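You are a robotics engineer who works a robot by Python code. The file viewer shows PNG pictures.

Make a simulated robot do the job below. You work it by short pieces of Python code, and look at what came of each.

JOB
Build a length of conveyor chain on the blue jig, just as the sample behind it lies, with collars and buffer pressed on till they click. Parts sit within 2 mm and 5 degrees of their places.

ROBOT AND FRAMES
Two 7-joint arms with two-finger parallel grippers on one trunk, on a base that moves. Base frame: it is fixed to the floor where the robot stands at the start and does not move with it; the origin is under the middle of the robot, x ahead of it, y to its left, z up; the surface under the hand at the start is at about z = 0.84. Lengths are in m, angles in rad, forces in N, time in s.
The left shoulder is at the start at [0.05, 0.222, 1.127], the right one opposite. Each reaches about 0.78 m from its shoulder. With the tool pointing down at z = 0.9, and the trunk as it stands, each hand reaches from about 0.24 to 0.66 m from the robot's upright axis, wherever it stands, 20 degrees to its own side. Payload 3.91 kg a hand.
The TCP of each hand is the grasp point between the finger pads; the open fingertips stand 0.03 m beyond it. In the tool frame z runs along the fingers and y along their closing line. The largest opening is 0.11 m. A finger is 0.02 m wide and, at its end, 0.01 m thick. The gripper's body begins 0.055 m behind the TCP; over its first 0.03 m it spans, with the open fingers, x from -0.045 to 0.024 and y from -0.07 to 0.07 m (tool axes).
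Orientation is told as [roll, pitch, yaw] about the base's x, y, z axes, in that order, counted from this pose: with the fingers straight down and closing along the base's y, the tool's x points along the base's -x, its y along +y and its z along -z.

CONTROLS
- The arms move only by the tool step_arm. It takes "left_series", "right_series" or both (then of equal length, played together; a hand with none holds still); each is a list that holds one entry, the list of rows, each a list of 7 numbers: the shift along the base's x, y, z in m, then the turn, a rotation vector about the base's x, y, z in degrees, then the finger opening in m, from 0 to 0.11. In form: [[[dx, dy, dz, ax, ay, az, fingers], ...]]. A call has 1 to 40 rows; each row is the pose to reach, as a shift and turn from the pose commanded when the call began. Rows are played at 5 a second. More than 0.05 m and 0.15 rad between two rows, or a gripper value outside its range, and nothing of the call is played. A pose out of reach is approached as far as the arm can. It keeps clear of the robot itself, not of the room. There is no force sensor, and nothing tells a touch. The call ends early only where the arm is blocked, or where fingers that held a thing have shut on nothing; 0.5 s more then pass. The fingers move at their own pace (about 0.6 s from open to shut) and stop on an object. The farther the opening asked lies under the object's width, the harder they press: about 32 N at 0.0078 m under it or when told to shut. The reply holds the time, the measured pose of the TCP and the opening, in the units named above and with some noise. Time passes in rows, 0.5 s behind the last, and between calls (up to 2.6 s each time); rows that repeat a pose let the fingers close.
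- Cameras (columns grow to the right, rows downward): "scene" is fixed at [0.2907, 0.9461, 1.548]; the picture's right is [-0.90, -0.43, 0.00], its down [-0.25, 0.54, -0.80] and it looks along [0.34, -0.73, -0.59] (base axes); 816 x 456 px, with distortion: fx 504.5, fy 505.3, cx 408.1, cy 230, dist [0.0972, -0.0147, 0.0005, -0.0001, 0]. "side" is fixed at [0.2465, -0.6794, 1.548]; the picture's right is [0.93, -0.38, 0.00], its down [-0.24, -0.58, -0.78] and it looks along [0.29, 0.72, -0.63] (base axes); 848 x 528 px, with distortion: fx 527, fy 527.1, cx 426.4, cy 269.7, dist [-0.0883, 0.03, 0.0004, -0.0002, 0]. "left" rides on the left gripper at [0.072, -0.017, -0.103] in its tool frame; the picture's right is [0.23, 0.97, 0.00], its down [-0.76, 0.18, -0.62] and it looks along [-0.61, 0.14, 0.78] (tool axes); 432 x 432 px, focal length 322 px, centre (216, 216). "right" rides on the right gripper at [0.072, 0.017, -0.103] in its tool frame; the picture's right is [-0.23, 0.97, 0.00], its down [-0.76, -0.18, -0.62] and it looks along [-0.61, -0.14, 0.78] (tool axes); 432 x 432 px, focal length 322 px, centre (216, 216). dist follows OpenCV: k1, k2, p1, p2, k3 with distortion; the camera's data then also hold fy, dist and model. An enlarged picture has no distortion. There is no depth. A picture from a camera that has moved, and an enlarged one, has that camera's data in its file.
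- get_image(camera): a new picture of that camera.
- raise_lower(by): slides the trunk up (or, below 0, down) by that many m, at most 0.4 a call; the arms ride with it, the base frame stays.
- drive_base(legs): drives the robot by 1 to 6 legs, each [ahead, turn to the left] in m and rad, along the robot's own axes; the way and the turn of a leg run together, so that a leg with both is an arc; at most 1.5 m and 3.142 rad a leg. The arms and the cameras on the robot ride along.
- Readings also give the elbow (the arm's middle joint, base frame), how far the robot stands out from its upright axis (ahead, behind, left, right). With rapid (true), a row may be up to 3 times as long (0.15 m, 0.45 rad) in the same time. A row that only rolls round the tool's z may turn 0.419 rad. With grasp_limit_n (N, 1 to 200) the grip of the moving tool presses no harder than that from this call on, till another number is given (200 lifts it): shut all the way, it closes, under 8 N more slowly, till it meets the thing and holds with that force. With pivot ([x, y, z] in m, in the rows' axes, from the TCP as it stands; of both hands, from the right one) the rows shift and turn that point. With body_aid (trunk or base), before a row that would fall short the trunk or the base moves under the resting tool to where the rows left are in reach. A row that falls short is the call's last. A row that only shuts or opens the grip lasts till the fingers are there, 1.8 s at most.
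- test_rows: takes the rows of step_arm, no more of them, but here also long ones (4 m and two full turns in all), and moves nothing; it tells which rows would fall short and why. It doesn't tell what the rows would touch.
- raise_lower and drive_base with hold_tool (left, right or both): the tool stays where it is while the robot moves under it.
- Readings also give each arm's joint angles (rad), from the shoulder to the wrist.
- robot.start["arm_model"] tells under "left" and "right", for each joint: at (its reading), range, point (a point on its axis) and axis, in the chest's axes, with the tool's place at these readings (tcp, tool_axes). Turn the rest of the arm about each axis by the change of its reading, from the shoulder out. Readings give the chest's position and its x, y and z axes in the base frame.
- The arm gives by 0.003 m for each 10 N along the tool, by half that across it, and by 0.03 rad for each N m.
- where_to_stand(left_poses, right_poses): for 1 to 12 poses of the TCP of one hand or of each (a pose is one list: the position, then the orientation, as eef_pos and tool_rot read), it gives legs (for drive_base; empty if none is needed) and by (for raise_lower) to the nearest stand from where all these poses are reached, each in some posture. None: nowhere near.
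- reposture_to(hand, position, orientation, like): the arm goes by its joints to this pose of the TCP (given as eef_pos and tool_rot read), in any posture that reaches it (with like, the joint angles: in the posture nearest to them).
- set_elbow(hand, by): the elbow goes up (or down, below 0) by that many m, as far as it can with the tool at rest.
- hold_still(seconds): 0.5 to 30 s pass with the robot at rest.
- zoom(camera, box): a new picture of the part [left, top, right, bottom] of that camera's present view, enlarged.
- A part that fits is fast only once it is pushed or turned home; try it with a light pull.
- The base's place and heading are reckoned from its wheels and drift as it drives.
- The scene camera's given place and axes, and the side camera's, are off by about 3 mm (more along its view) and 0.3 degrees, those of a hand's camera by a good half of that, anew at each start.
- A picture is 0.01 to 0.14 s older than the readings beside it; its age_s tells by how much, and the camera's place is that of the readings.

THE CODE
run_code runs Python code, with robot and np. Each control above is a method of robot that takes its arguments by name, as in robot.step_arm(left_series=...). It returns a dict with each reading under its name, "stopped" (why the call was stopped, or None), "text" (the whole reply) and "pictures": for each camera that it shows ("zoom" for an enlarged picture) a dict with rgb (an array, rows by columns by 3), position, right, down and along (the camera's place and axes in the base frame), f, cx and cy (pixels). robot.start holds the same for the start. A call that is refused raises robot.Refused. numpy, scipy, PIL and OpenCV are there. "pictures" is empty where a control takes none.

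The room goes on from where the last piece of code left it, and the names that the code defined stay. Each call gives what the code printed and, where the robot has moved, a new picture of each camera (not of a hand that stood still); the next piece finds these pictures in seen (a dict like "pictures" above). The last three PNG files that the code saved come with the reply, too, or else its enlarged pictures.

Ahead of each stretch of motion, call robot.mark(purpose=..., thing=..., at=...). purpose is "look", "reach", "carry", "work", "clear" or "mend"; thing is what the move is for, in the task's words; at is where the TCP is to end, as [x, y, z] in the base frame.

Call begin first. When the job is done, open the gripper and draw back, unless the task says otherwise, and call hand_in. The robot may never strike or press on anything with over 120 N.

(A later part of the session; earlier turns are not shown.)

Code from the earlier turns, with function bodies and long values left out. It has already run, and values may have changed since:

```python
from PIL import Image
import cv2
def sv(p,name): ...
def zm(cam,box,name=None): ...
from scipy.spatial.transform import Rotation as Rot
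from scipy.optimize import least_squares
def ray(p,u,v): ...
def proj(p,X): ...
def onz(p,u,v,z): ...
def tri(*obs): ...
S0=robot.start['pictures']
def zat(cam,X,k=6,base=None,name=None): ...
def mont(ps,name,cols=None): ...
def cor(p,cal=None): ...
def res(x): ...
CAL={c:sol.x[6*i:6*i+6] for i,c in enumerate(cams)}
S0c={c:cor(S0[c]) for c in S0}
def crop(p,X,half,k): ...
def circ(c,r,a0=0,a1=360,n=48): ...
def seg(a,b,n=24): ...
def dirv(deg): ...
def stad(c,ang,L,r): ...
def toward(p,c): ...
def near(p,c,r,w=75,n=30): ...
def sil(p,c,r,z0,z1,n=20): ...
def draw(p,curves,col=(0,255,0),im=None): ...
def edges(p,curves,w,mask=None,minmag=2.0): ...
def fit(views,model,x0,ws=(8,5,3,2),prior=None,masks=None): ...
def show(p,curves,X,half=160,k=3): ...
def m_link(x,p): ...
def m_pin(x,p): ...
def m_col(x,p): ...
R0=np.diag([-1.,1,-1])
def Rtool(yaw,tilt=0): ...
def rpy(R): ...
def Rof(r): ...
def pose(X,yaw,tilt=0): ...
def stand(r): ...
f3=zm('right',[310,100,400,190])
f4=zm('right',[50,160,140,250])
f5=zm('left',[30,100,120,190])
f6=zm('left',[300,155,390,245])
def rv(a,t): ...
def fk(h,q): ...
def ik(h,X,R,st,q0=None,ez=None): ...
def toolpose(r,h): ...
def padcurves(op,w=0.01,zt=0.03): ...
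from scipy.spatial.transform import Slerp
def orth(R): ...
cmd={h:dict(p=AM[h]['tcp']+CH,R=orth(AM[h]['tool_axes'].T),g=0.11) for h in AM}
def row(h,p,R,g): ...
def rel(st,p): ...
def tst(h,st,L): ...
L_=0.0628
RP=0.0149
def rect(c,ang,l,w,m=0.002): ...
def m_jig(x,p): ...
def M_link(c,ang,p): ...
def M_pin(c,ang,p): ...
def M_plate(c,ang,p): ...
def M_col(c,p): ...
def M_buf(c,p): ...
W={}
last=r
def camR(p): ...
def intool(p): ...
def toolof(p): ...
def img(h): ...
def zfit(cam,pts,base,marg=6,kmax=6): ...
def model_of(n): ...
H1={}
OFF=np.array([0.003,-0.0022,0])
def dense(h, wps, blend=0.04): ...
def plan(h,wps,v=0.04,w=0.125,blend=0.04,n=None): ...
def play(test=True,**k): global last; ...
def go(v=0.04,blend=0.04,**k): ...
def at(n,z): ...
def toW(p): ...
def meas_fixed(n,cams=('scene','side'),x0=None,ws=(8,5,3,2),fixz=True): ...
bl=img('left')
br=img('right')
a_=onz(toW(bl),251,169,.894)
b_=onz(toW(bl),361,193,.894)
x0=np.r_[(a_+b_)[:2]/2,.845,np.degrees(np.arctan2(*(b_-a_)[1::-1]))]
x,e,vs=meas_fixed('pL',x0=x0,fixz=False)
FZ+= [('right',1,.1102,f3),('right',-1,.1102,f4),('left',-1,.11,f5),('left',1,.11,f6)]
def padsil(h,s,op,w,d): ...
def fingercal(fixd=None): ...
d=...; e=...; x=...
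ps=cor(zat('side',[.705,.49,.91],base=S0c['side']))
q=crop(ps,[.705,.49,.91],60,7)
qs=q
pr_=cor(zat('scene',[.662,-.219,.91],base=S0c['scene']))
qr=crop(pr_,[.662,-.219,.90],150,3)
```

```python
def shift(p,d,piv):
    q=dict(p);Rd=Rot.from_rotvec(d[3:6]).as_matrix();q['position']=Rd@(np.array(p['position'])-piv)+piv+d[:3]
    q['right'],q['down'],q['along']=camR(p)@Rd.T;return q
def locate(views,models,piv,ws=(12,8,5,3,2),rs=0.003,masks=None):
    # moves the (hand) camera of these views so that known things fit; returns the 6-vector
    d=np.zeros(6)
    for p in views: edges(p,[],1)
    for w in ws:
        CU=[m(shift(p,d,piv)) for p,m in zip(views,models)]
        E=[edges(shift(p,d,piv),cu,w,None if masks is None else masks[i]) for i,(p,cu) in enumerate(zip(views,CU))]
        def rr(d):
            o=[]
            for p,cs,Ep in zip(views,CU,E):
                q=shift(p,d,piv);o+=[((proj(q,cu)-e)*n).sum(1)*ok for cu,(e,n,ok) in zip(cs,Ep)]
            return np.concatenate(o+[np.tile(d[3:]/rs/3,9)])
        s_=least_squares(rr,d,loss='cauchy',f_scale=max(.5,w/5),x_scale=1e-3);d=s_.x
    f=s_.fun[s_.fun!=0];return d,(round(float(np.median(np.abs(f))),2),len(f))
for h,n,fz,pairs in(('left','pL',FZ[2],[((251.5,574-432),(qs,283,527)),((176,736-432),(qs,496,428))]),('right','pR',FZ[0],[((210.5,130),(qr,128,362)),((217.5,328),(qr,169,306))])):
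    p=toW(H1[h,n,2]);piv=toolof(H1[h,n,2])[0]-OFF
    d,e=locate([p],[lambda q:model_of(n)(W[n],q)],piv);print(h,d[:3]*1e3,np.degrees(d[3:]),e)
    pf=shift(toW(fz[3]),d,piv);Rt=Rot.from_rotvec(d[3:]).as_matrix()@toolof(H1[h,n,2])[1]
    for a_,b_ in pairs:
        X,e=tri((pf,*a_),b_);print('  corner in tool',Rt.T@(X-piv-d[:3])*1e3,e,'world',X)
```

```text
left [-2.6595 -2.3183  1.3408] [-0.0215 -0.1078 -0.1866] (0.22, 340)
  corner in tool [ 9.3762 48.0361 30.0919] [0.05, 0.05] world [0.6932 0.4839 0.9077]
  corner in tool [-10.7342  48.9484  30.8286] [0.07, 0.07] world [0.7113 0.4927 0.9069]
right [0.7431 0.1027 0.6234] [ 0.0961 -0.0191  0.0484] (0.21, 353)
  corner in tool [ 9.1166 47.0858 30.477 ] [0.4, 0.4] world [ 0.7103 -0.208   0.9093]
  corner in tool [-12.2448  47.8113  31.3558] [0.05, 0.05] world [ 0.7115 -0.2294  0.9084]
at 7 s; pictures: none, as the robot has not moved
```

```python
xf,e=fingercal(0.00085);CAL['left'][:3]=xf[:3];CAL['right'][:3]=xf[3:6];print(xf*1e3,e)
def yawof(R): return np.degrees(np.arctan2(-R[0,1],R[1,1]))
def Rz(a): return Rot.from_euler('z',a,degrees=True).as_matrix()
def handmask(p,op,extra=None,grow=0.0008):
    q=cor(intool(p));M=np.ones(p['rgb'].shape[:2],np.uint8)
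    def hull(X):
        cv2.fillConvexPoly(M,cv2.convexHull(np.round(np.clip(proj(q,X),-2e4,2e4)).astype(np.int32)),0)
    for s in(1,-1):
        hull([[x,s*y,z] for x in(-.01-grow,.01+grow) for y in(op/2-grow,op/2+.011+grow) for z in(.03+grow,-.05)])
        hull([[x,s*y,z] for x in(-.011-grow,.011+grow) for y in(op/2-grow,op/2+.018) for z in(.002,-.05)])
    hull([[x,y,z] for x in(-.024,.0255) for y in(-.07,.07) for z in(-.054,-.075)])
    if extra is not None:
        for X in extra: hull(X)
    def f(e):
        i=np.clip(np.round(e).astype(int),0,M.shape[0]-1);return M[i[:,1],i[:,0]]>0
    f.M=M;return f
TRUE={};ERR={h:(OFF.copy(),np.eye(3)) for h in cmd}
def placed(p,T):
    q=cor(intool(p));Rc=camR(q);q['position']=T[1]@q['position']+T[0];q['right'],q['down'],q['along']=Rc@T[1].T;return q
def where(h,models,ws=(14,9,5,3,2),extra=None,pic='z1.png',T0=None,rs=0.003,marg=10):
    b=img(h);t,R=toolof(b);op=last[h+'_opening']
    T=(t-DRIFT[h][0],Rz(-DRIFT[h][1])@R) if T0 is None else T0
    pb=placed(b,T);raw=[zfit(h,m(pb),pb,marg=marg) for m in models];vs=[placed(p,T) for p in raw];mk=[handmask(p,op,extra) for p in raw]
    d,e=locate(vs,models,T[0],ws=ws,masks=mk,rs=rs);T=(T[0]+d[:3],Rot.from_rotvec(d[3:]).as_matrix()@T[1])
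    TRUE[h]=T;DRIFT[h]=(t-T[0],(yawof(R)-yawof(T[1])+180)%360-180);ERR[h]=(cmd[h]['p']-T[0],cmd[h]['R']@T[1].T)
    print(h,'true',T[0],np.round(np.degrees(rpy(T[1])),2),'fit',e,'step',np.round(d[:3]*1e3,1),'read-true',np.round(DRIFT[h][0]*1e3,1),round(DRIFT[h][1],2),'cmd-true',np.round(ERR[h][0]*1e3,1),np.round(np.degrees(Rot.from_matrix(ERR[h][1]).as_rotvec()),2))
    if pic: mont([draw(placed(p,T),m(placed(p,T))) for p,m in zip(raw,models)],pic,min(3,len(raw)))
    return T
DRIFT={'left':(OFF+[.0027,.0023,-.0013],0),'right':(OFF.copy(),0)}
def known(n): return lambda q:model_of(n)(W[n],q)
def tgt(h,p,R,g,rot=True):
    dy=np.degrees(Rot.from_matrix(ERR[h][1]).as_rotvec()[2])
    return (np.array(p,float)+ERR[h][0],Rz(dy)@R if rot else R,g)
def xyz(n,z): return np.r_[W[n][:2],z]
where('left',[known('pL')],pic='z1.png');where('right',[known('pR')],pic='z2.png')
yl=W['pL'][3]-90;yr=W['pR'][3]-90
robot.mark(purpose='reach',thing='pin plates of the chain',at=tgt('left',xyz('pL',.90),Rtool(yl),0)[0].tolist())
go(v=0.025,blend=0.012,left=[tgt('left',xyz('pL',.938),Rtool(yl),.095),tgt('left',xyz('pL',.899),Rtool(yl),.095)],right=[tgt('right',xyz('pR',.899),Rtool(yr),.095)])
where('left',[known('pL')],pic='z1.png');where('right',[known('pR')],pic='z2.png');
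```

```text
[ 0.9299 -0.2667  0.603  -0.3588 -1.2281 -2.9764  9.7525  0.85  ] 0.6322948783592348
left true [0.7217 0.4432 0.9374] [-0.14  0.17 23.35] fit (0.22, 302) step [ 0.8 -0.5 -0.5] read-true [ 4.9  0.6 -0.8] 0.21 cmd-true [5.2 1.6 0.6] [ 0.2 -0.1 -0. ]
right true [ 0.6626 -0.2191  0.939 ] [ -0.08   0.1  -88.94] fit (0.24, 353) step [-0.2 -0.9 -0.2] read-true [ 3.2 -1.3  0.2] -0.05 cmd-true [ 2.5 -2.3 -1. ] [-0.1  -0.09  0.09]
left t 8.4 pos [0.7112, 0.4961, 0.9004] err mm [-2.3 -0.4  0.8] rot err deg [ 0.27  0.11 -0.03] open 0.0967 q [1.389, 0.874, -1.564, 0.742, 1.587, -1.396, 0.246] elbow [0.4323, 0.4369, 1.1419] chest 1.1769
right t 8.4 pos [0.6649, -0.2211, 0.8986] err mm [0.4 0.4 0.6] rot err deg [ 0.11  0.12 -0.27] open 0.095 q [1.487, 0.761, -1.742, 1.571, -1.63, 1.342, -0.766] elbow [0.4592, -0.4134, 1.1516] chest 1.1769
left true [0.7083 0.4954 0.9009] [ 0.22  0.04 21.61] fit (0.23, 349) step [ 1.1 -0.6 -0.4] read-true [ 3.8  1.2 -0.3] 0.18 cmd-true [ 5.2  1.1 -1.3] [-0.19 -0.12  0.2 ]
right true [ 0.6619 -0.2193  0.8994] [ -0.08   0.08 -88.92] fit (0.21, 351) step [ 0.4 -0.1 -0.2] read-true [ 2.8 -1.2  0.4] -0.11 cmd-true [ 2.6 -2.1 -1.4] [-0.08 -0.09  0.21]
at 8 s; pictures: scene, right, left, side, z1.png, z2.png
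```

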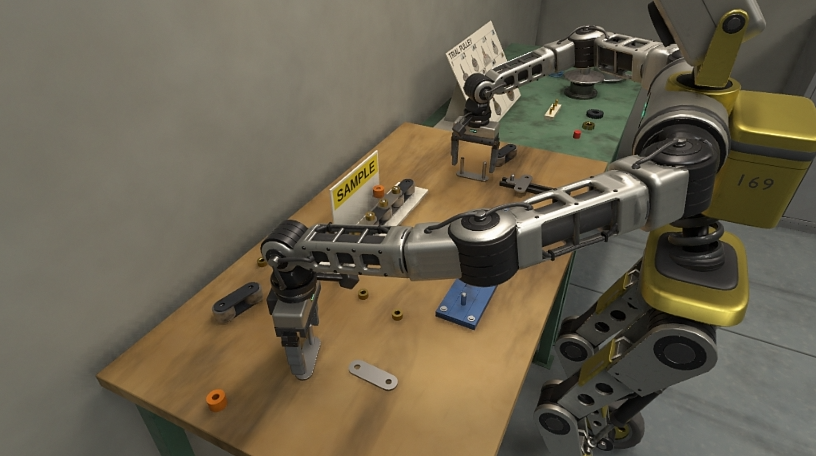

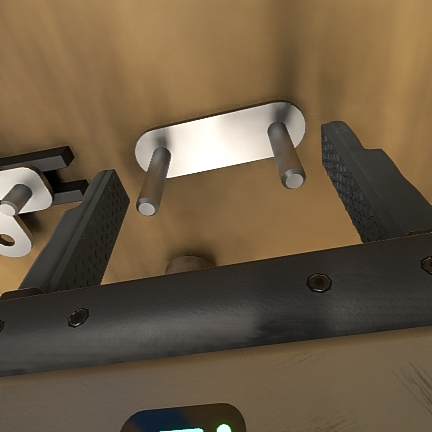

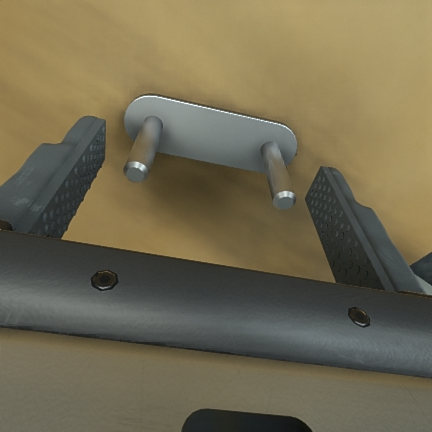

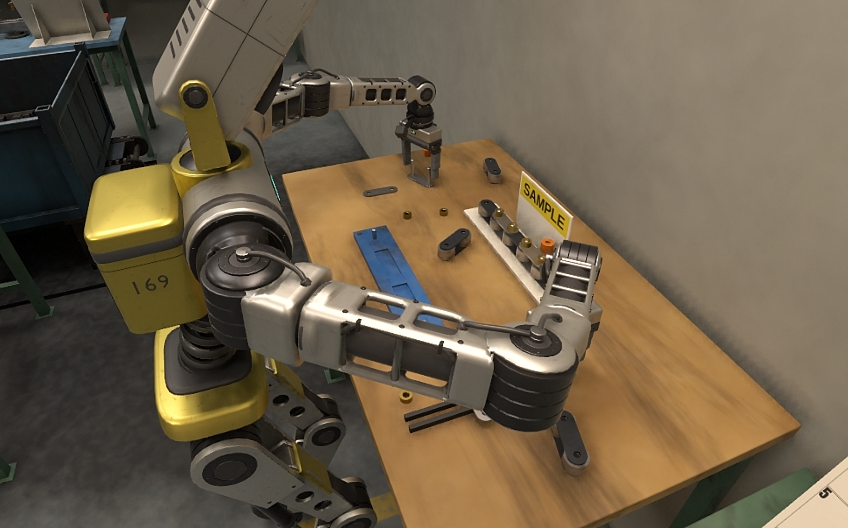

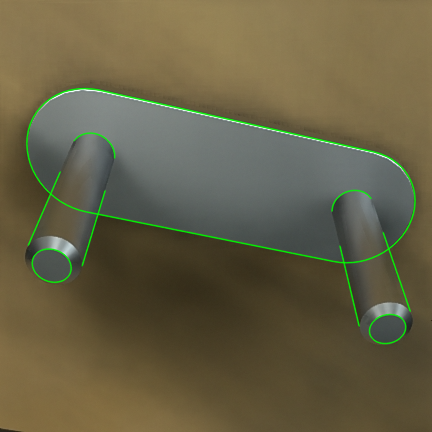

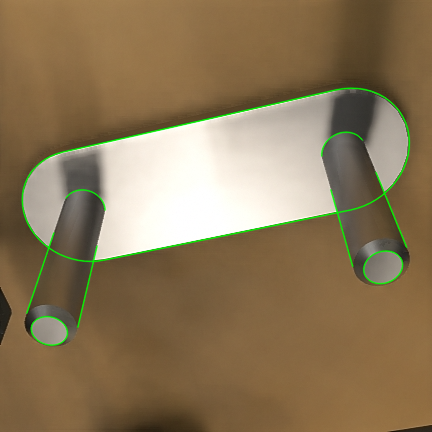

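```python
JA=W['jig'][3];JC=W['jig'][:3];JD=dirv(JA);JN=dirv(JA-90);ZJ=JC[2]
def jig(k,z,side=0): return np.r_[(JC+JD*k*L_+JN*side)[:2],z]
def grip(**k):
    ex={a:k.pop(a) for a in list(k) if a not in('left','right')}
    return play(test=False,**ex,**{h:[(cmd[h]['p'],cmd[h]['R'],g)] for h,g in k.items()})
grip(left=.064,right=.064)
robot.mark(purpose='carry',thing='right pin plate',at=tgt('right',jig(-1,.909),R0,0)[0].tolist())
c=cmd['right']
go(right=[(c['p']+[0,0,.07],Rz(8)@c['R'],.064),tgt('right',jig(-1,.97),Rtool(JA-94),.064),tgt('right',jig(-1,.9185),Rtool(JA-90),.064)]);
```

```text
left t 8.9 pos [0.7114, 0.496, 0.9004] err mm [-2.1 -0.5  0.8] rot err deg [ 0.27  0.11 -0.03] open 0.0722 q [1.389, 0.874, -1.566, 0.742, 1.587, -1.396, 0.246] elbow [0.4323, 0.4369, 1.1419] chest 1.1769
right t 8.9 pos [0.6649, -0.2212, 0.8985] err mm [0.4 0.3 0.5] rot err deg [0.11 0.06 0.36] open 0.0721 q [1.487, 0.761, -1.742, 1.573, -1.63, 1.342, -0.775] elbow [0.4592, -0.4134, 1.1516] chest 1.1769
right t 12.5 pos [0.5034, 0.0448, 0.916] err mm [-0.8 -0.2 -1.1] rot err deg [ 0.23 -0.   -0.02] open 0.0721 q [1.506, 0.122, -1.751, 1.834, -1.682, 1.403, -1.398] elbow [0.5312, -0.2376, 1.1547] chest 1.179
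at 12 s; pictures: scene, right, left, side
```

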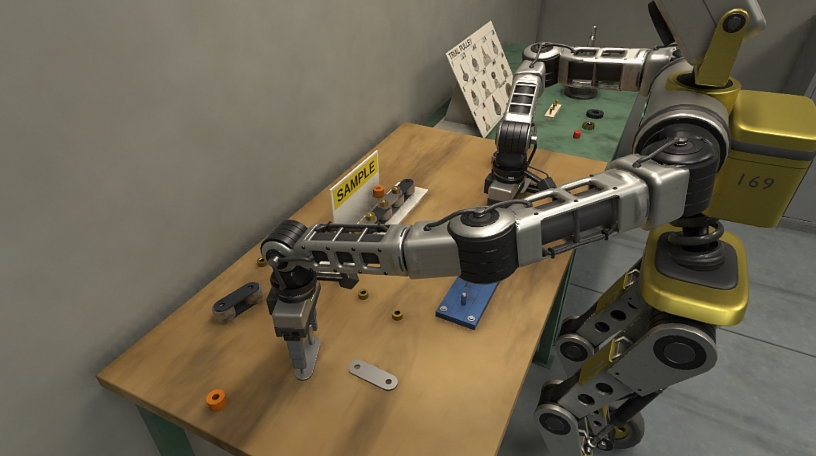

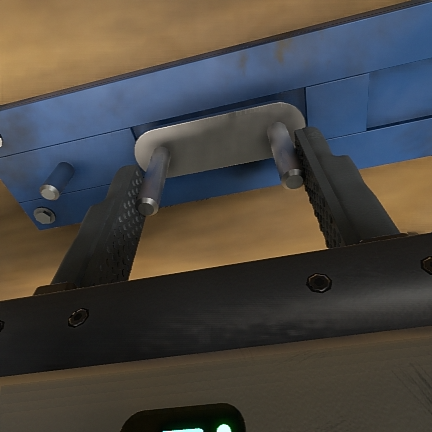

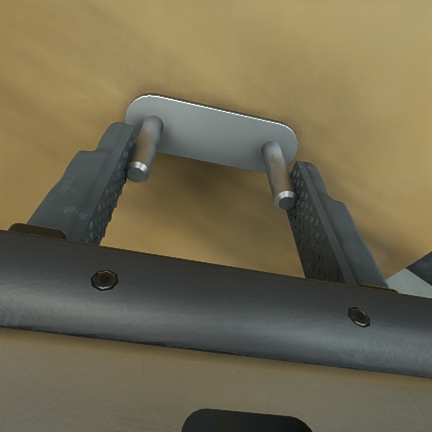

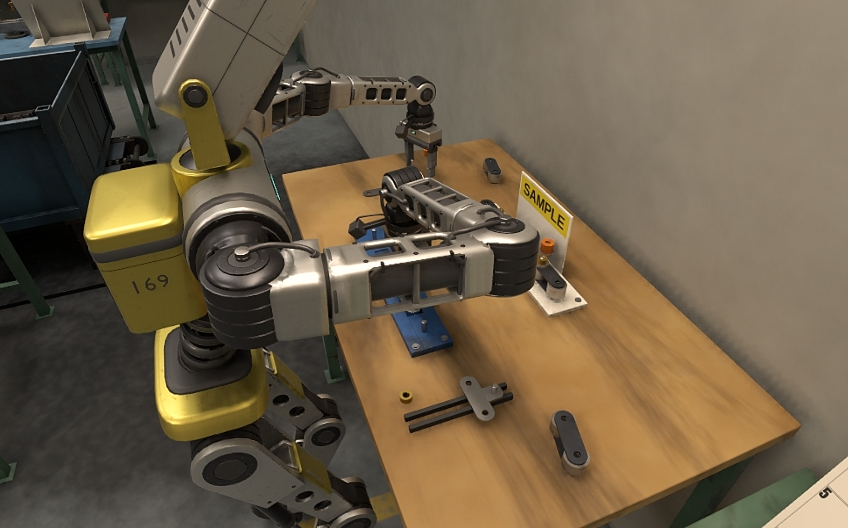

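```python
CAN={'pin':lambda q:M_pin(np.zeros(3),90,q),'link':lambda q:M_link(np.zeros(3),90,q),'plate':lambda q:M_plate(np.zeros(3),90,q),'col':lambda q:M_col(np.zeros(3),q),'buf':lambda q:M_buf(np.zeros(3),q)}
def cyl(c,r,z0,z1): return np.vstack([circ([c[0],c[1],z],r,n=24) for z in(z0,z1)])
def solids(kind,g=0.0007):
    hs=[(0,s*L_/2) for s in(1,-1)];pl=lambda z0,z1:np.vstack([cyl(c,RP+g,z0,z1) for c in hs])
    if kind=='pin': return [pl(-.004,0)]+[cyl(c,.005+g,0,.049) for c in hs]
    if kind=='plate': return [pl(-.004,0)]
    if kind=='link': return [pl(-.032,0)]+[cyl(c,.0188+g,-.0277,-.0045) for c in hs]
    if kind=='col': return [cyl((0,0),.0105+g,-.011,0)]
    if kind=='buf': return [cyl((0,0),.0133+g,-.02,0)]
HELD={}
def sethold(h,kind,c,ang):
    T=TRUE[h];HELD[h]=(kind,T[1].T@(np.array(c)-T[0]),T[1].T@Rz(ang-90))
def held(h,ws=(14,9,5,3,2),rs=0.05,pic='z2.png',model=None):
    kind,c,R=HELD[h];T=(-R.T@c,R.T);b=img(h);pb=placed(b,T);m=model or CAN[kind];p=zfit(h,m(pb),pb,marg=10)
    d,e=locate([placed(p,T)],[m],np.zeros(3),ws=ws,rs=rs,masks=[handmask(p,last[h+'_opening'],grow=0.0002)])
    Rd=Rot.from_rotvec(d[3:]).as_matrix();T=(Rd@T[0]+d[:3],Rd@T[1]);HELD[h]=(kind,-T[1].T@T[0],T[1].T)
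    print(h,'held',kind,np.round(HELD[h][1]*1e3,2),'moved',np.round(d[:3]*1e3,2),np.round(np.degrees(d[3:]),2),e)
    if pic: Image.fromarray(cv2.resize(draw(placed(p,T),m(placed(p,T))),None,fx=1.5,fy=1.5)).save(pic)
def heldsolids(h): kind,c,R=HELD[h];return [X@R.T+c for X in solids(kind)]
def partpose(h):
    kind,c,R=HELD[h];T=TRUE[h];return T[1]@c+T[0],T[1]@R
def report(h,target):
    c,R=partpose(h);d=c-target;e=np.degrees(Rot.from_matrix(R@Rz(JA-90).T).as_euler('xyz'))
    print('part - target: across %.2f along %.2f up %.2f mm; axis up'%(d@JN*1e3,d@JD*1e3,d[2]*1e3),np.round(np.degrees(R[:2,2]),2),'yaw',round((e[2]+90)%180-90,2))
def Jpocket(k): return lambda q:rect(jig(k,ZJ),JA,.0948,.032)+[seg(jig(k-.8,ZJ,s*.0395),jig(k+.8,ZJ,s*.0395)) for s in(1,-1)]
def Jpin(k,zt=None,zb=None,side=0):
    zt=ZJ+.0263 if zt is None else zt;zb=ZJ if zb is None else zb
    return lambda q:[circ(jig(k,zt,side),.0034),near(q,jig(k,zb,side),.005)]+sil(q,jig(k,zb,side),.005,zb+.002,zt-.003)
sethold('right','pin',W['pR'][:3],W['pR'][3]);sethold('left','pin',W['pL'][:3],W['pL'][3])
held('right');where('right',[Jpocket(-1),Jpin(-2.5),Jpocket(1)],extra=heldsolids('right'));report('right',jig(-1,ZJ))
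```

```text
right held pin [ 0.21  0.03 53.78] moved [ 0.14  0.17 -0.3 ] [ 0.08 -0.01  0.47] (0.2, 265)
right true [0.5019 0.045  0.9171] [ 0.29  0.08 -1.11] fit (0.25, 292) step [ 0.8 -1.3  0.6] read-true [ 1.9  0.1 -0.2] 0.12 cmd-true [ 2.3 -0.   0. ] [-0.29 -0.07  0.22]
part - target: across 0.05 along -1.83 up 8.87 mm; axis up [ 0.  -0.3] yaw -0.36
at 12 s; pictures: z2.png, z1.png
```

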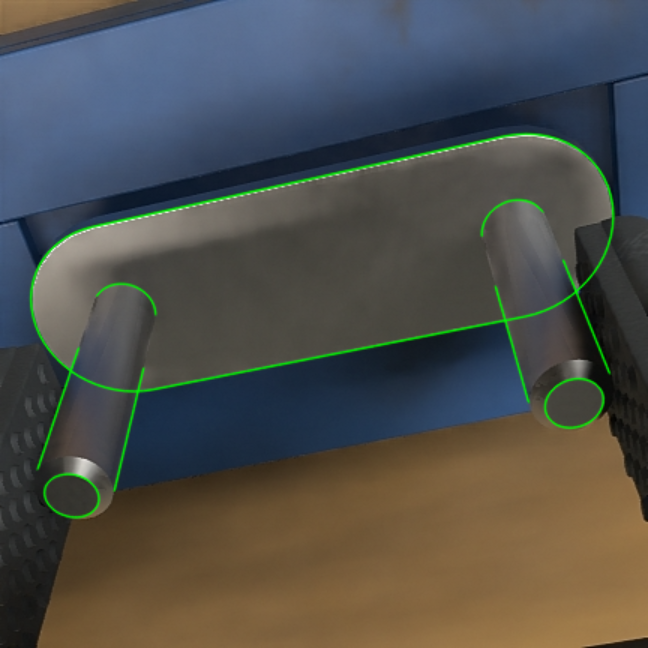

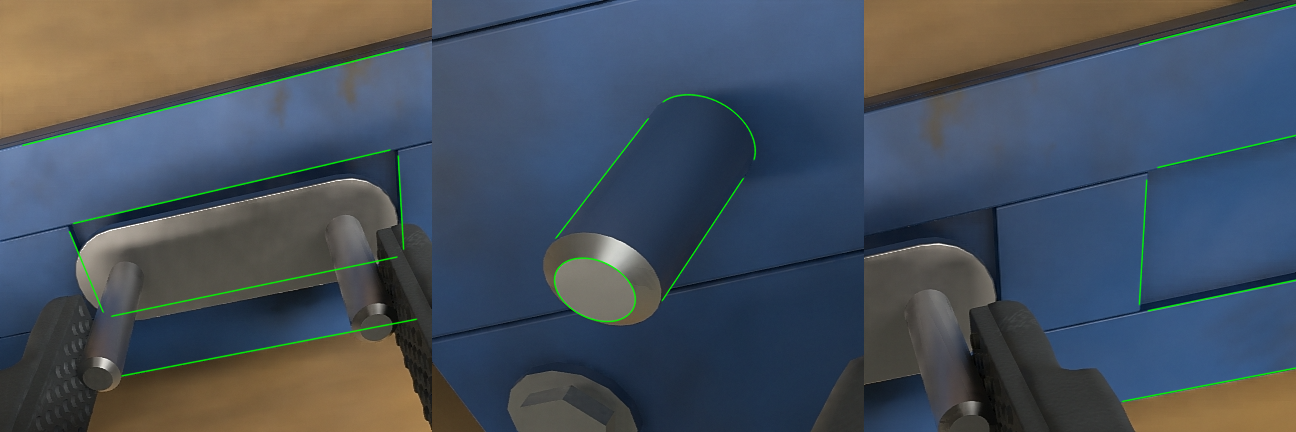

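```python
def align(h,target,level=True,yaw=True,piv=0.0):
    # commanded pose that brings the held part's reference point to target, level and along the jig
    c,R=partpose(h);up=R[:,2];Rl=Rot.from_rotvec(np.cross(up,[0,0,1])).as_matrix() if level else np.eye(3)
    e=np.degrees(Rot.from_matrix(Rl@R@Rz(JA-90).T).as_euler('xyz'))[2];e=(e+90)%180-90
    Rc=(Rz(-e) if yaw else np.eye(3))@Rl;t=TRUE[h][0]
    return cmd[h]['p']+(np.array(target)+Rc@(t-c)-t),Rc@cmd[h]['R'],cmd[h]['g']
play(right=[align('right',jig(-1,ZJ+.0055))])
where('right',[Jpocket(-1),Jpin(-2.5),Jpocket(1)],extra=heldsolids('right'));report('right',jig(-1,ZJ))
```

```text
right t 13.1 pos [0.5039, 0.0483, 0.9135] err mm [-0.3  1.1 -0.2] rot err deg [ 0.07 -0.11  0.13] open 0.0721 q [1.504, 0.106, -1.758, 1.822, -1.686, 1.407, -1.403] elbow [0.5282, -0.2331, 1.1535] chest 1.179
right true [0.5016 0.0479 0.9136] [-0.35 -0.07 -0.54] fit (0.24, 285) step [-0.7  0.3 -1.1] read-true [ 2.6 -0.3  0.9] 0.13 cmd-true [ 2.5 -0.7  0.1] [0.05 0.06 0.01]
part - target: across -0.13 along 0.37 up 5.38 mm; axis up [-0.13  0.34] yaw 0.21
at 13 s; pictures: scene, side, z1.png
```

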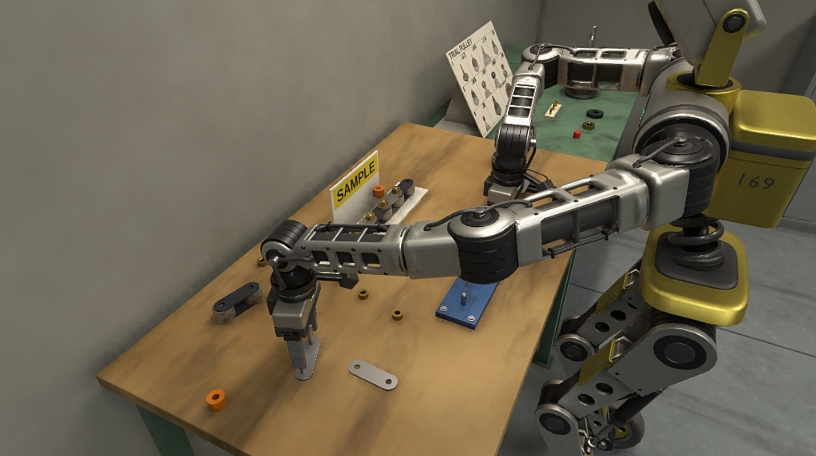

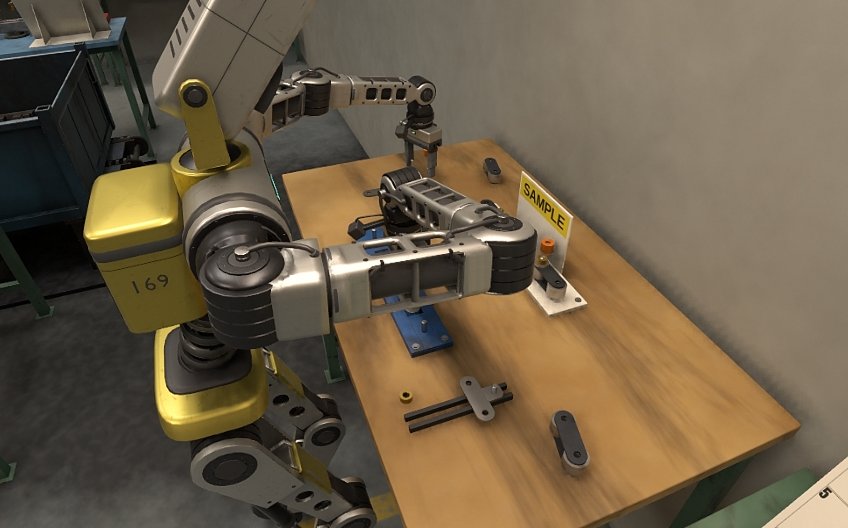

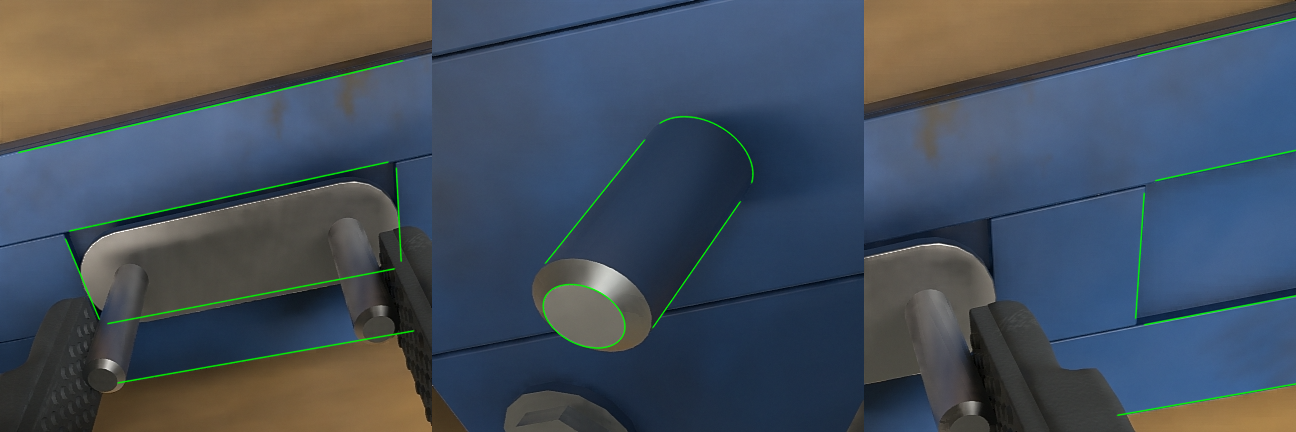

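```python
go(v=0.005,right=[align('right',jig(-1,ZJ-.0008)+JD*.0002,level=False,yaw=False)])
held('right');where('right',[Jpocket(-1),Jpin(-2.5),Jpocket(1)],extra=heldsolids('right'));report('right',jig(-1,ZJ))
```

```text
right t 13.7 pos [0.5022, 0.0482, 0.9086] err mm [-2.1  1.2  1.1] rot err deg [ 0.24 -0.17  0.07] open 0.0721 q [1.496, 0.108, -1.766, 1.822, -1.7, 1.396, -1.401] elbow [0.529, -0.2333, 1.1514] chest 1.1791
right held pin [ 0.19  0.06 53.78] moved [-0.02 -0.02  0.  ] [-0.04  0.    0.03] (0.19, 265)
right true [0.502  0.0471 0.9086] [-0.2  -0.1  -0.55] fit (0.23, 262) step [ 1.5 -0.9  0.2] read-true [1.1 0.6 0.7] 0.05 cmd-true [ 2.3 -0.1 -1. ] [-0.1   0.09  0.01]
part - target: across 0.30 along -0.24 up 0.39 mm; axis up [-0.17  0.15] yaw 0.17
at 14 s; pictures: scene, right, side, z2.png, z1.png
```

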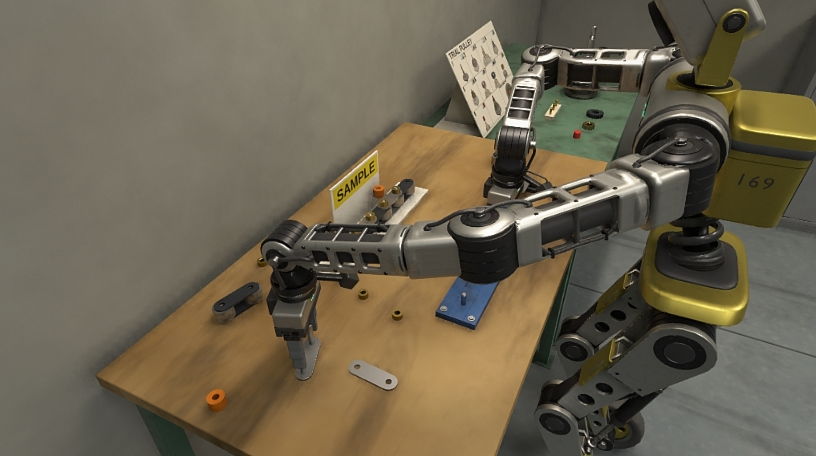

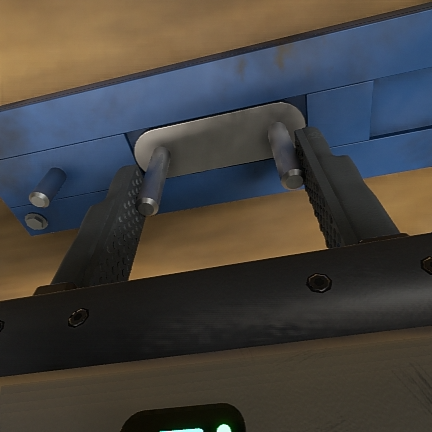

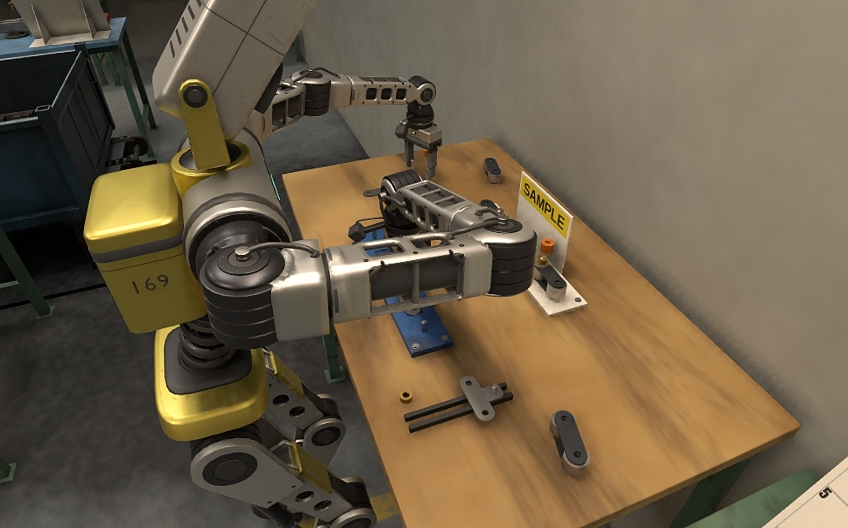

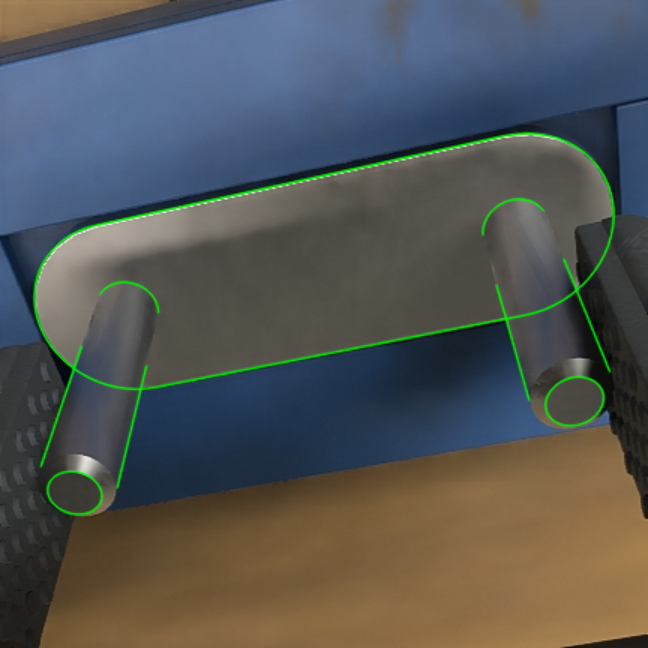

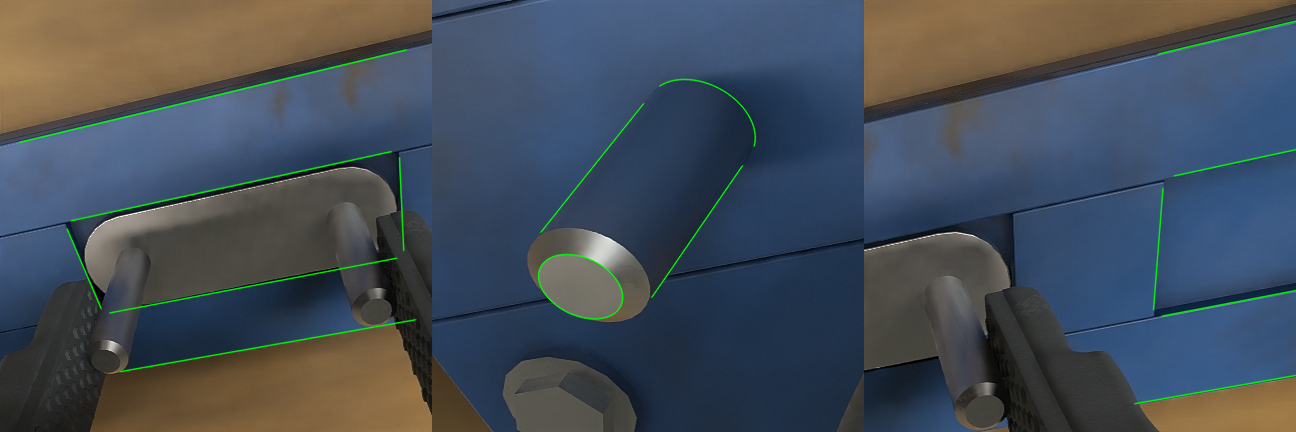

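```python
def release(h,g,up,thing,v=0.03):
    c=dict(cmd[h]);end=c['p']+np.array(up if np.ndim(up) else [0,0,up])
    robot.mark(purpose='clear',thing=thing,at=end.tolist())
    cmd[h]['g']=g;rows=plan(h,[(end,c['R'],g)],v=v);cmd[h]['g']=c['g']
    return play(**{h:[(c['p'],c['R'],g)]+rows})
cp,Rp=partpose('right');W['pR']=np.r_[cp,JA]
release('right',.086,.045,'right pin plate')
where('right',[Jpocket(-1),Jpin(-2.5),Jpocket(1)],pic=None)
def look(h,n,ws=(8,5,3,2),pic='z2.png',model=None,extra=None):
    m=model or model_of(n);b=img(h);pb=placed(b,TRUE[h]);raw=zfit(h,m(W[n],pb),pb,marg=10);p=placed(raw,TRUE[h])
    x,e=fit([p],m,W[n],ws=ws,masks=[handmask(raw,last[h+'_opening'],extra)]);print(n,x,e,'across/along/up from jig centre',np.round([(x[:3]-JC)@JN*1e3,(x[:3]-JC)@JD*1e3,(x[2]-ZJ)*1e3],2))
    if pic: Image.fromarray(draw(p,m(x,p))).save(pic)
    return x
W['pR']=look('right','pR')
y=W['lR'][3]-180
robot.mark(purpose='reach',thing='right inner link',at=tgt('right',xyz('lR',.873),R0,0)[0].tolist())
ERR['right']=(np.array([.0026,-.0024,-.001]),np.eye(3))
go(right=[tgt('right',xyz('lR',.96),Rtool(y+3),.052),tgt('right',xyz('lR',.917),Rtool(y),.052)]);
```

```text
right t 15.5 pos [0.5032, 0.0473, 0.9521] err mm [-1.1  0.3 -0.4] rot err deg [-0.04  0.24  0.02] open 0.086 q [1.567, 0.119, -1.684, 1.845, -1.6, 1.466, -1.405] elbow [0.5301, -0.235, 1.1775] chest 1.179
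right true [0.5018 0.0469 0.9529] [-0.28  0.26 -0.62] fit (0.26, 377) step [-0.8 -0.3 -0.7] read-true [1.9 0.9 1.4] 0.1 cmd-true [ 2.5  0.1 -0.3] [-0.02 -0.27  0.09]
pR [ 0.5015  0.047   0.8547 89.0179] (0.24, 322) across/along/up from jig centre [ -0.07 -62.96   0.29]
right t 19.4 pos [0.6138, -0.3498, 0.9154] err mm [-1.1 -0.7 -0.6] rot err deg [ 0.15  0.31 -0.02] open 0.0521 q [1.515, 1.161, -1.735, 1.733, -1.625, 1.365, -0.71] elbow [0.3678, -0.4887, 1.1651] chest 1.1787
at 19 s; pictures: scene, right, side, z2.png
```

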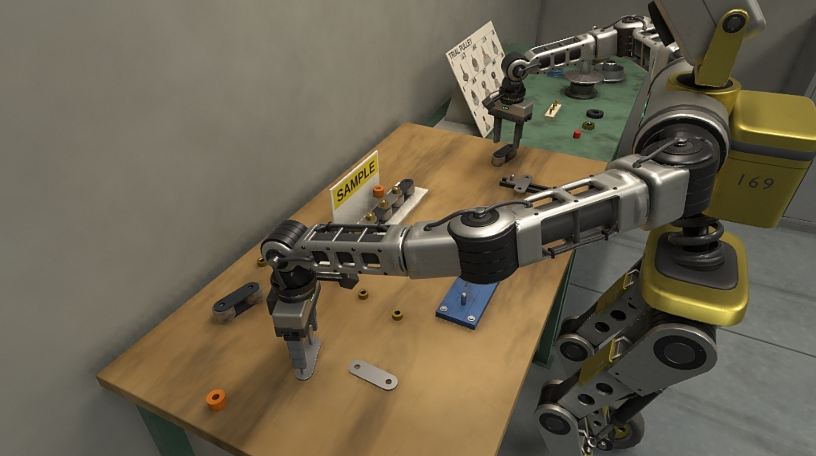

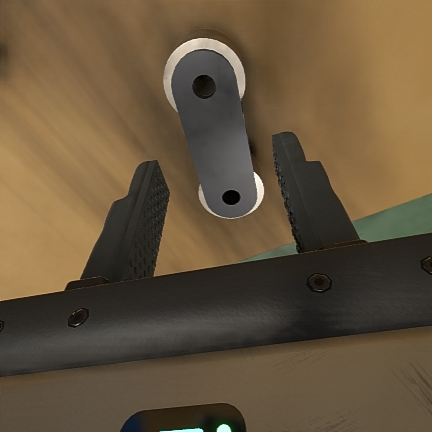

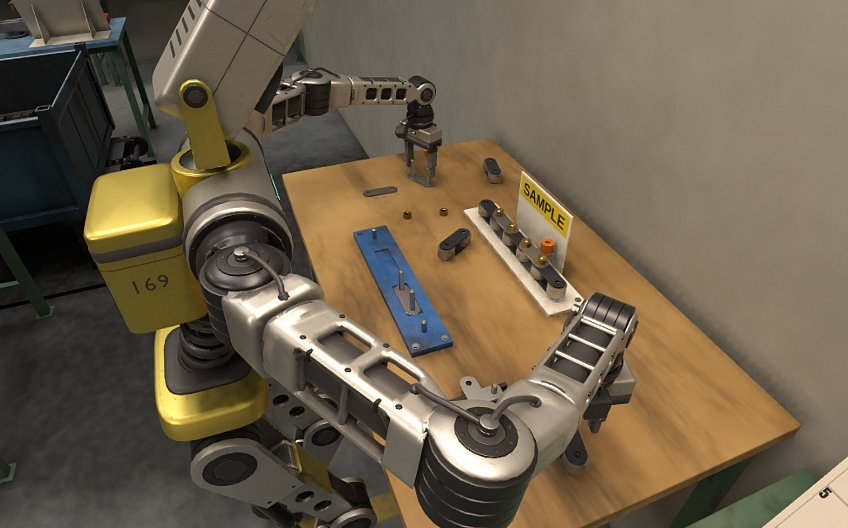

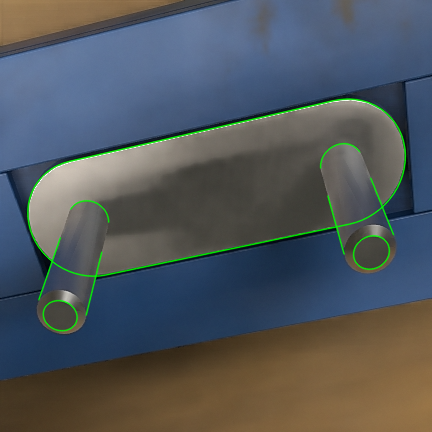

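```python
DRIFT['right']=(np.array([.0028,-.0015,.0003]),0)
where('right',[known('lR')],pic='z3.png')
y=W['lR'][3]-180
assert np.linalg.norm(TRUE['right'][0]-xyz('lR',.917))<.005
def descend_grip(h,t,g,v=0.025,**ex):
    rows=plan(h,[t],v=v);return play(**ex,**{h:rows+[rows[-1],(t[0],t[1],g)]})
descend_grip('right',tgt('right',xyz('lR',.8735),Rtool(y),.052),0.02)
TRUE['right']=(xyz('lR',.8735),Rtool(y));sethold('right','link',W['lR'][:3],W['lR'][3])
ERR['left']=(np.array([.0035,-.0005,0]),np.eye(3))
robot.mark(purpose='carry',thing='left pin plate',at=tgt('left',jig(1,.910),R0,0)[0].tolist())
c=cmd['left']
go(left=[(c['p']+[-.005,-.005,.06],Rz(-2)@c['R'],.064),tgt('left',jig(1,.97),Rtool(JA-89),.064),tgt('left',jig(1,.920),Rtool(JA-90),.064)])
DRIFT['left']=(np.array([.003,-.001,0]),0.15)
held('left');where('left',[Jpocket(1),Jpin(2.5),known('pR')],extra=heldsolids('left'));report('left',jig(1,ZJ))
```

```text
right true [ 0.6112 -0.3472  0.9189] [  -0.22   -0.3  -106.04] fit (0.25, 291) step [ 1.2 -1.   2.1] read-true [ 1.6 -0.5 -1.8] -0.02 cmd-true [ 3.7 -1.8 -2.9] [ 0.23 -0.3  -0.1 ]
right t 21.0 pos [0.6169, -0.3481, 0.8701] err mm [ 0.9  0.4 -0.5] rot err deg [0.13 0.02 0.25] open 0.0298 q [1.47, 1.115, -1.822, 1.677, -1.653, 1.236, -0.71] elbow [0.3802, -0.4795, 1.1567] chest 1.1765
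left t 24.2 pos [0.5067, 0.1728, 0.9188] err mm [-0.8  0.5 -1.2] rot err deg [-0.   -0.11  0.07] open 0.0722 q [1.431, 0.918, -1.686, 2.255, 1.36, -1.45, 1.337] elbow [0.4218, 0.4468, 1.1494] chest 1.1771
left held pin [ 0.44 -0.35 55.9 ] moved [ 0.27 -0.29 -0.33] [ 0.12  0.04 -0.02] (0.14, 264)
left true [0.5036 0.1721 0.9196] [ 0.04  0.1  -0.84] fit (0.25, 306) step [ 0.8 -0.8  0.3] read-true [ 2.2 -0.2 -0.3] -0.05 cmd-true [3.9 0.2 0.4] [-0.05 -0.1  -0.27]
part - target: across -0.93 along -1.00 up 9.30 mm; axis up [0.03 0.3 ] yaw 0.48
at 24 s; pictures: scene, right, left, side, z3.png, z2.png, z1.png
```

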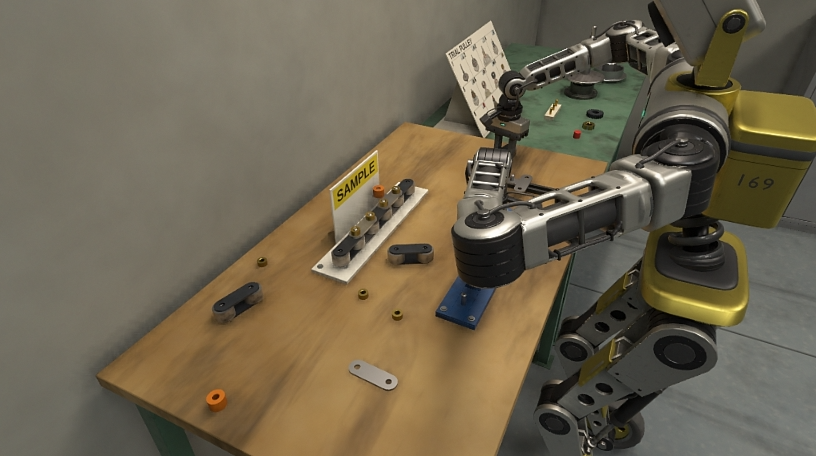

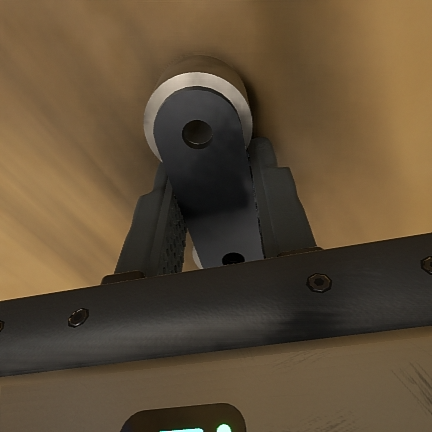

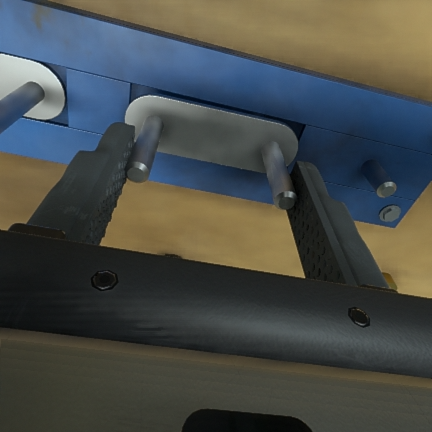

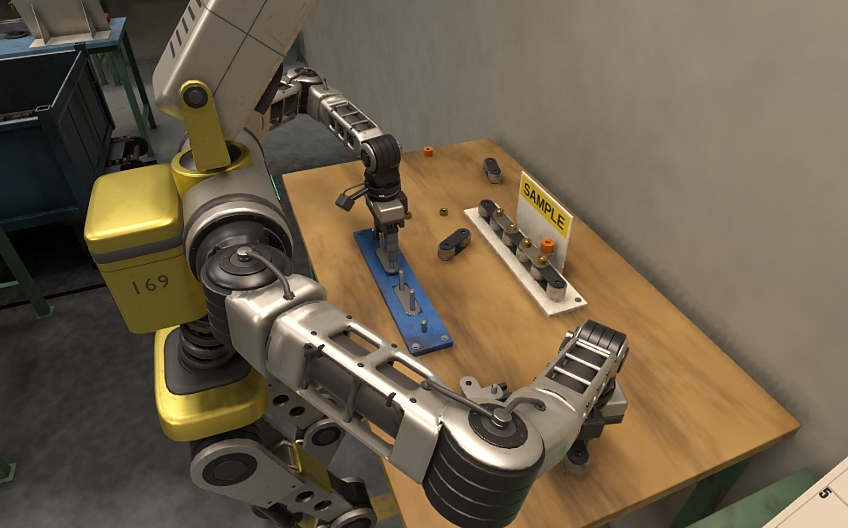

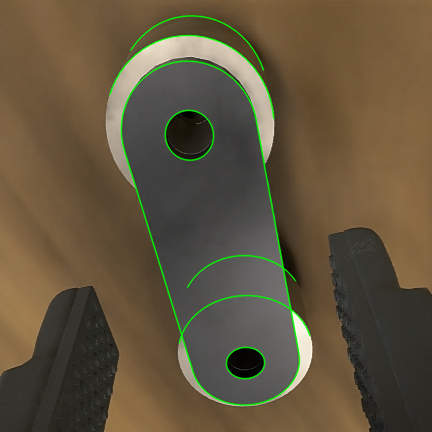

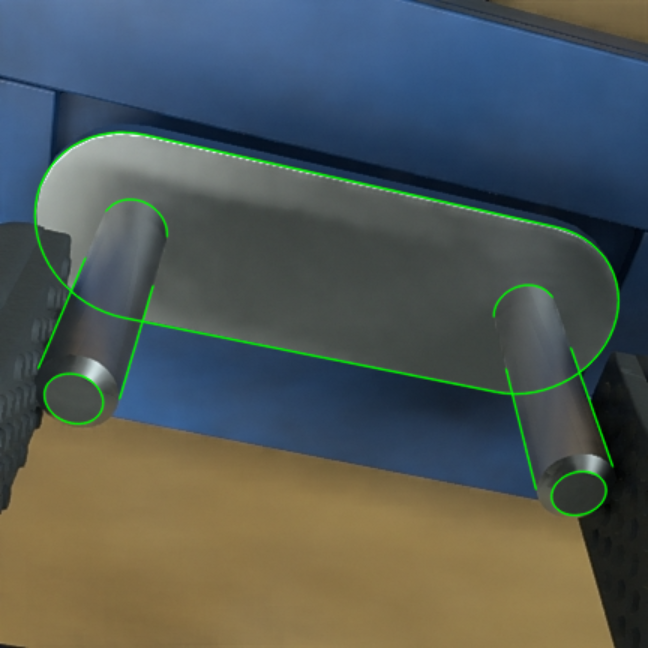

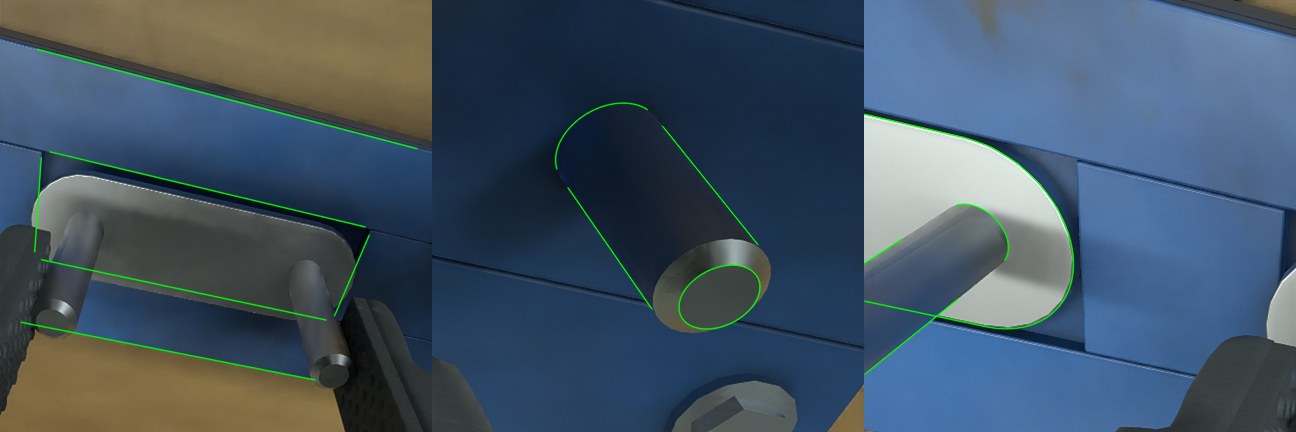

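```python
play(left=[align('left',jig(1,ZJ+.0055),level=False)])
ms=[Jpocket(1),Jpin(2.5),known('pR')]
where('left',ms,extra=heldsolids('left'));report('left',jig(1,ZJ))
d=partpose('left')[0]-jig(1,ZJ)
if np.abs(d[:2]).max()<.0007:
    go(v=0.005,left=[align('left',jig(1,ZJ-.0008)+np.r_[d[:2]*.4,0],level=False,yaw=False)])
    held('left');where('left',ms,extra=heldsolids('left'));report('left',jig(1,ZJ))
```

```text
left t 24.9 pos [0.5056, 0.1729, 0.9155] err mm [-2.9 -0.3 -0.7] rot err deg [-0.   -0.06  0.16] open 0.0722 q [1.426, 0.918, -1.688, 2.25, 1.354, -1.447, 1.325] elbow [0.4255, 0.4454, 1.1477] chest 1.1771
left true [0.5054 0.1726 0.9167] [ 0.03  0.04 -1.3 ] fit (0.25, 309) step [ 2.1 -1.2  0. ] read-true [ 0.2  1.  -0.3] -0.1 cmd-true [ 3.1  0.6 -0.5] [-0.03 -0.04 -0.28]
part - target: across 0.88 along -0.42 up 6.43 mm; axis up [-0.03  0.31] yaw 0.02
at 25 s; pictures: scene, side, z1.png
```

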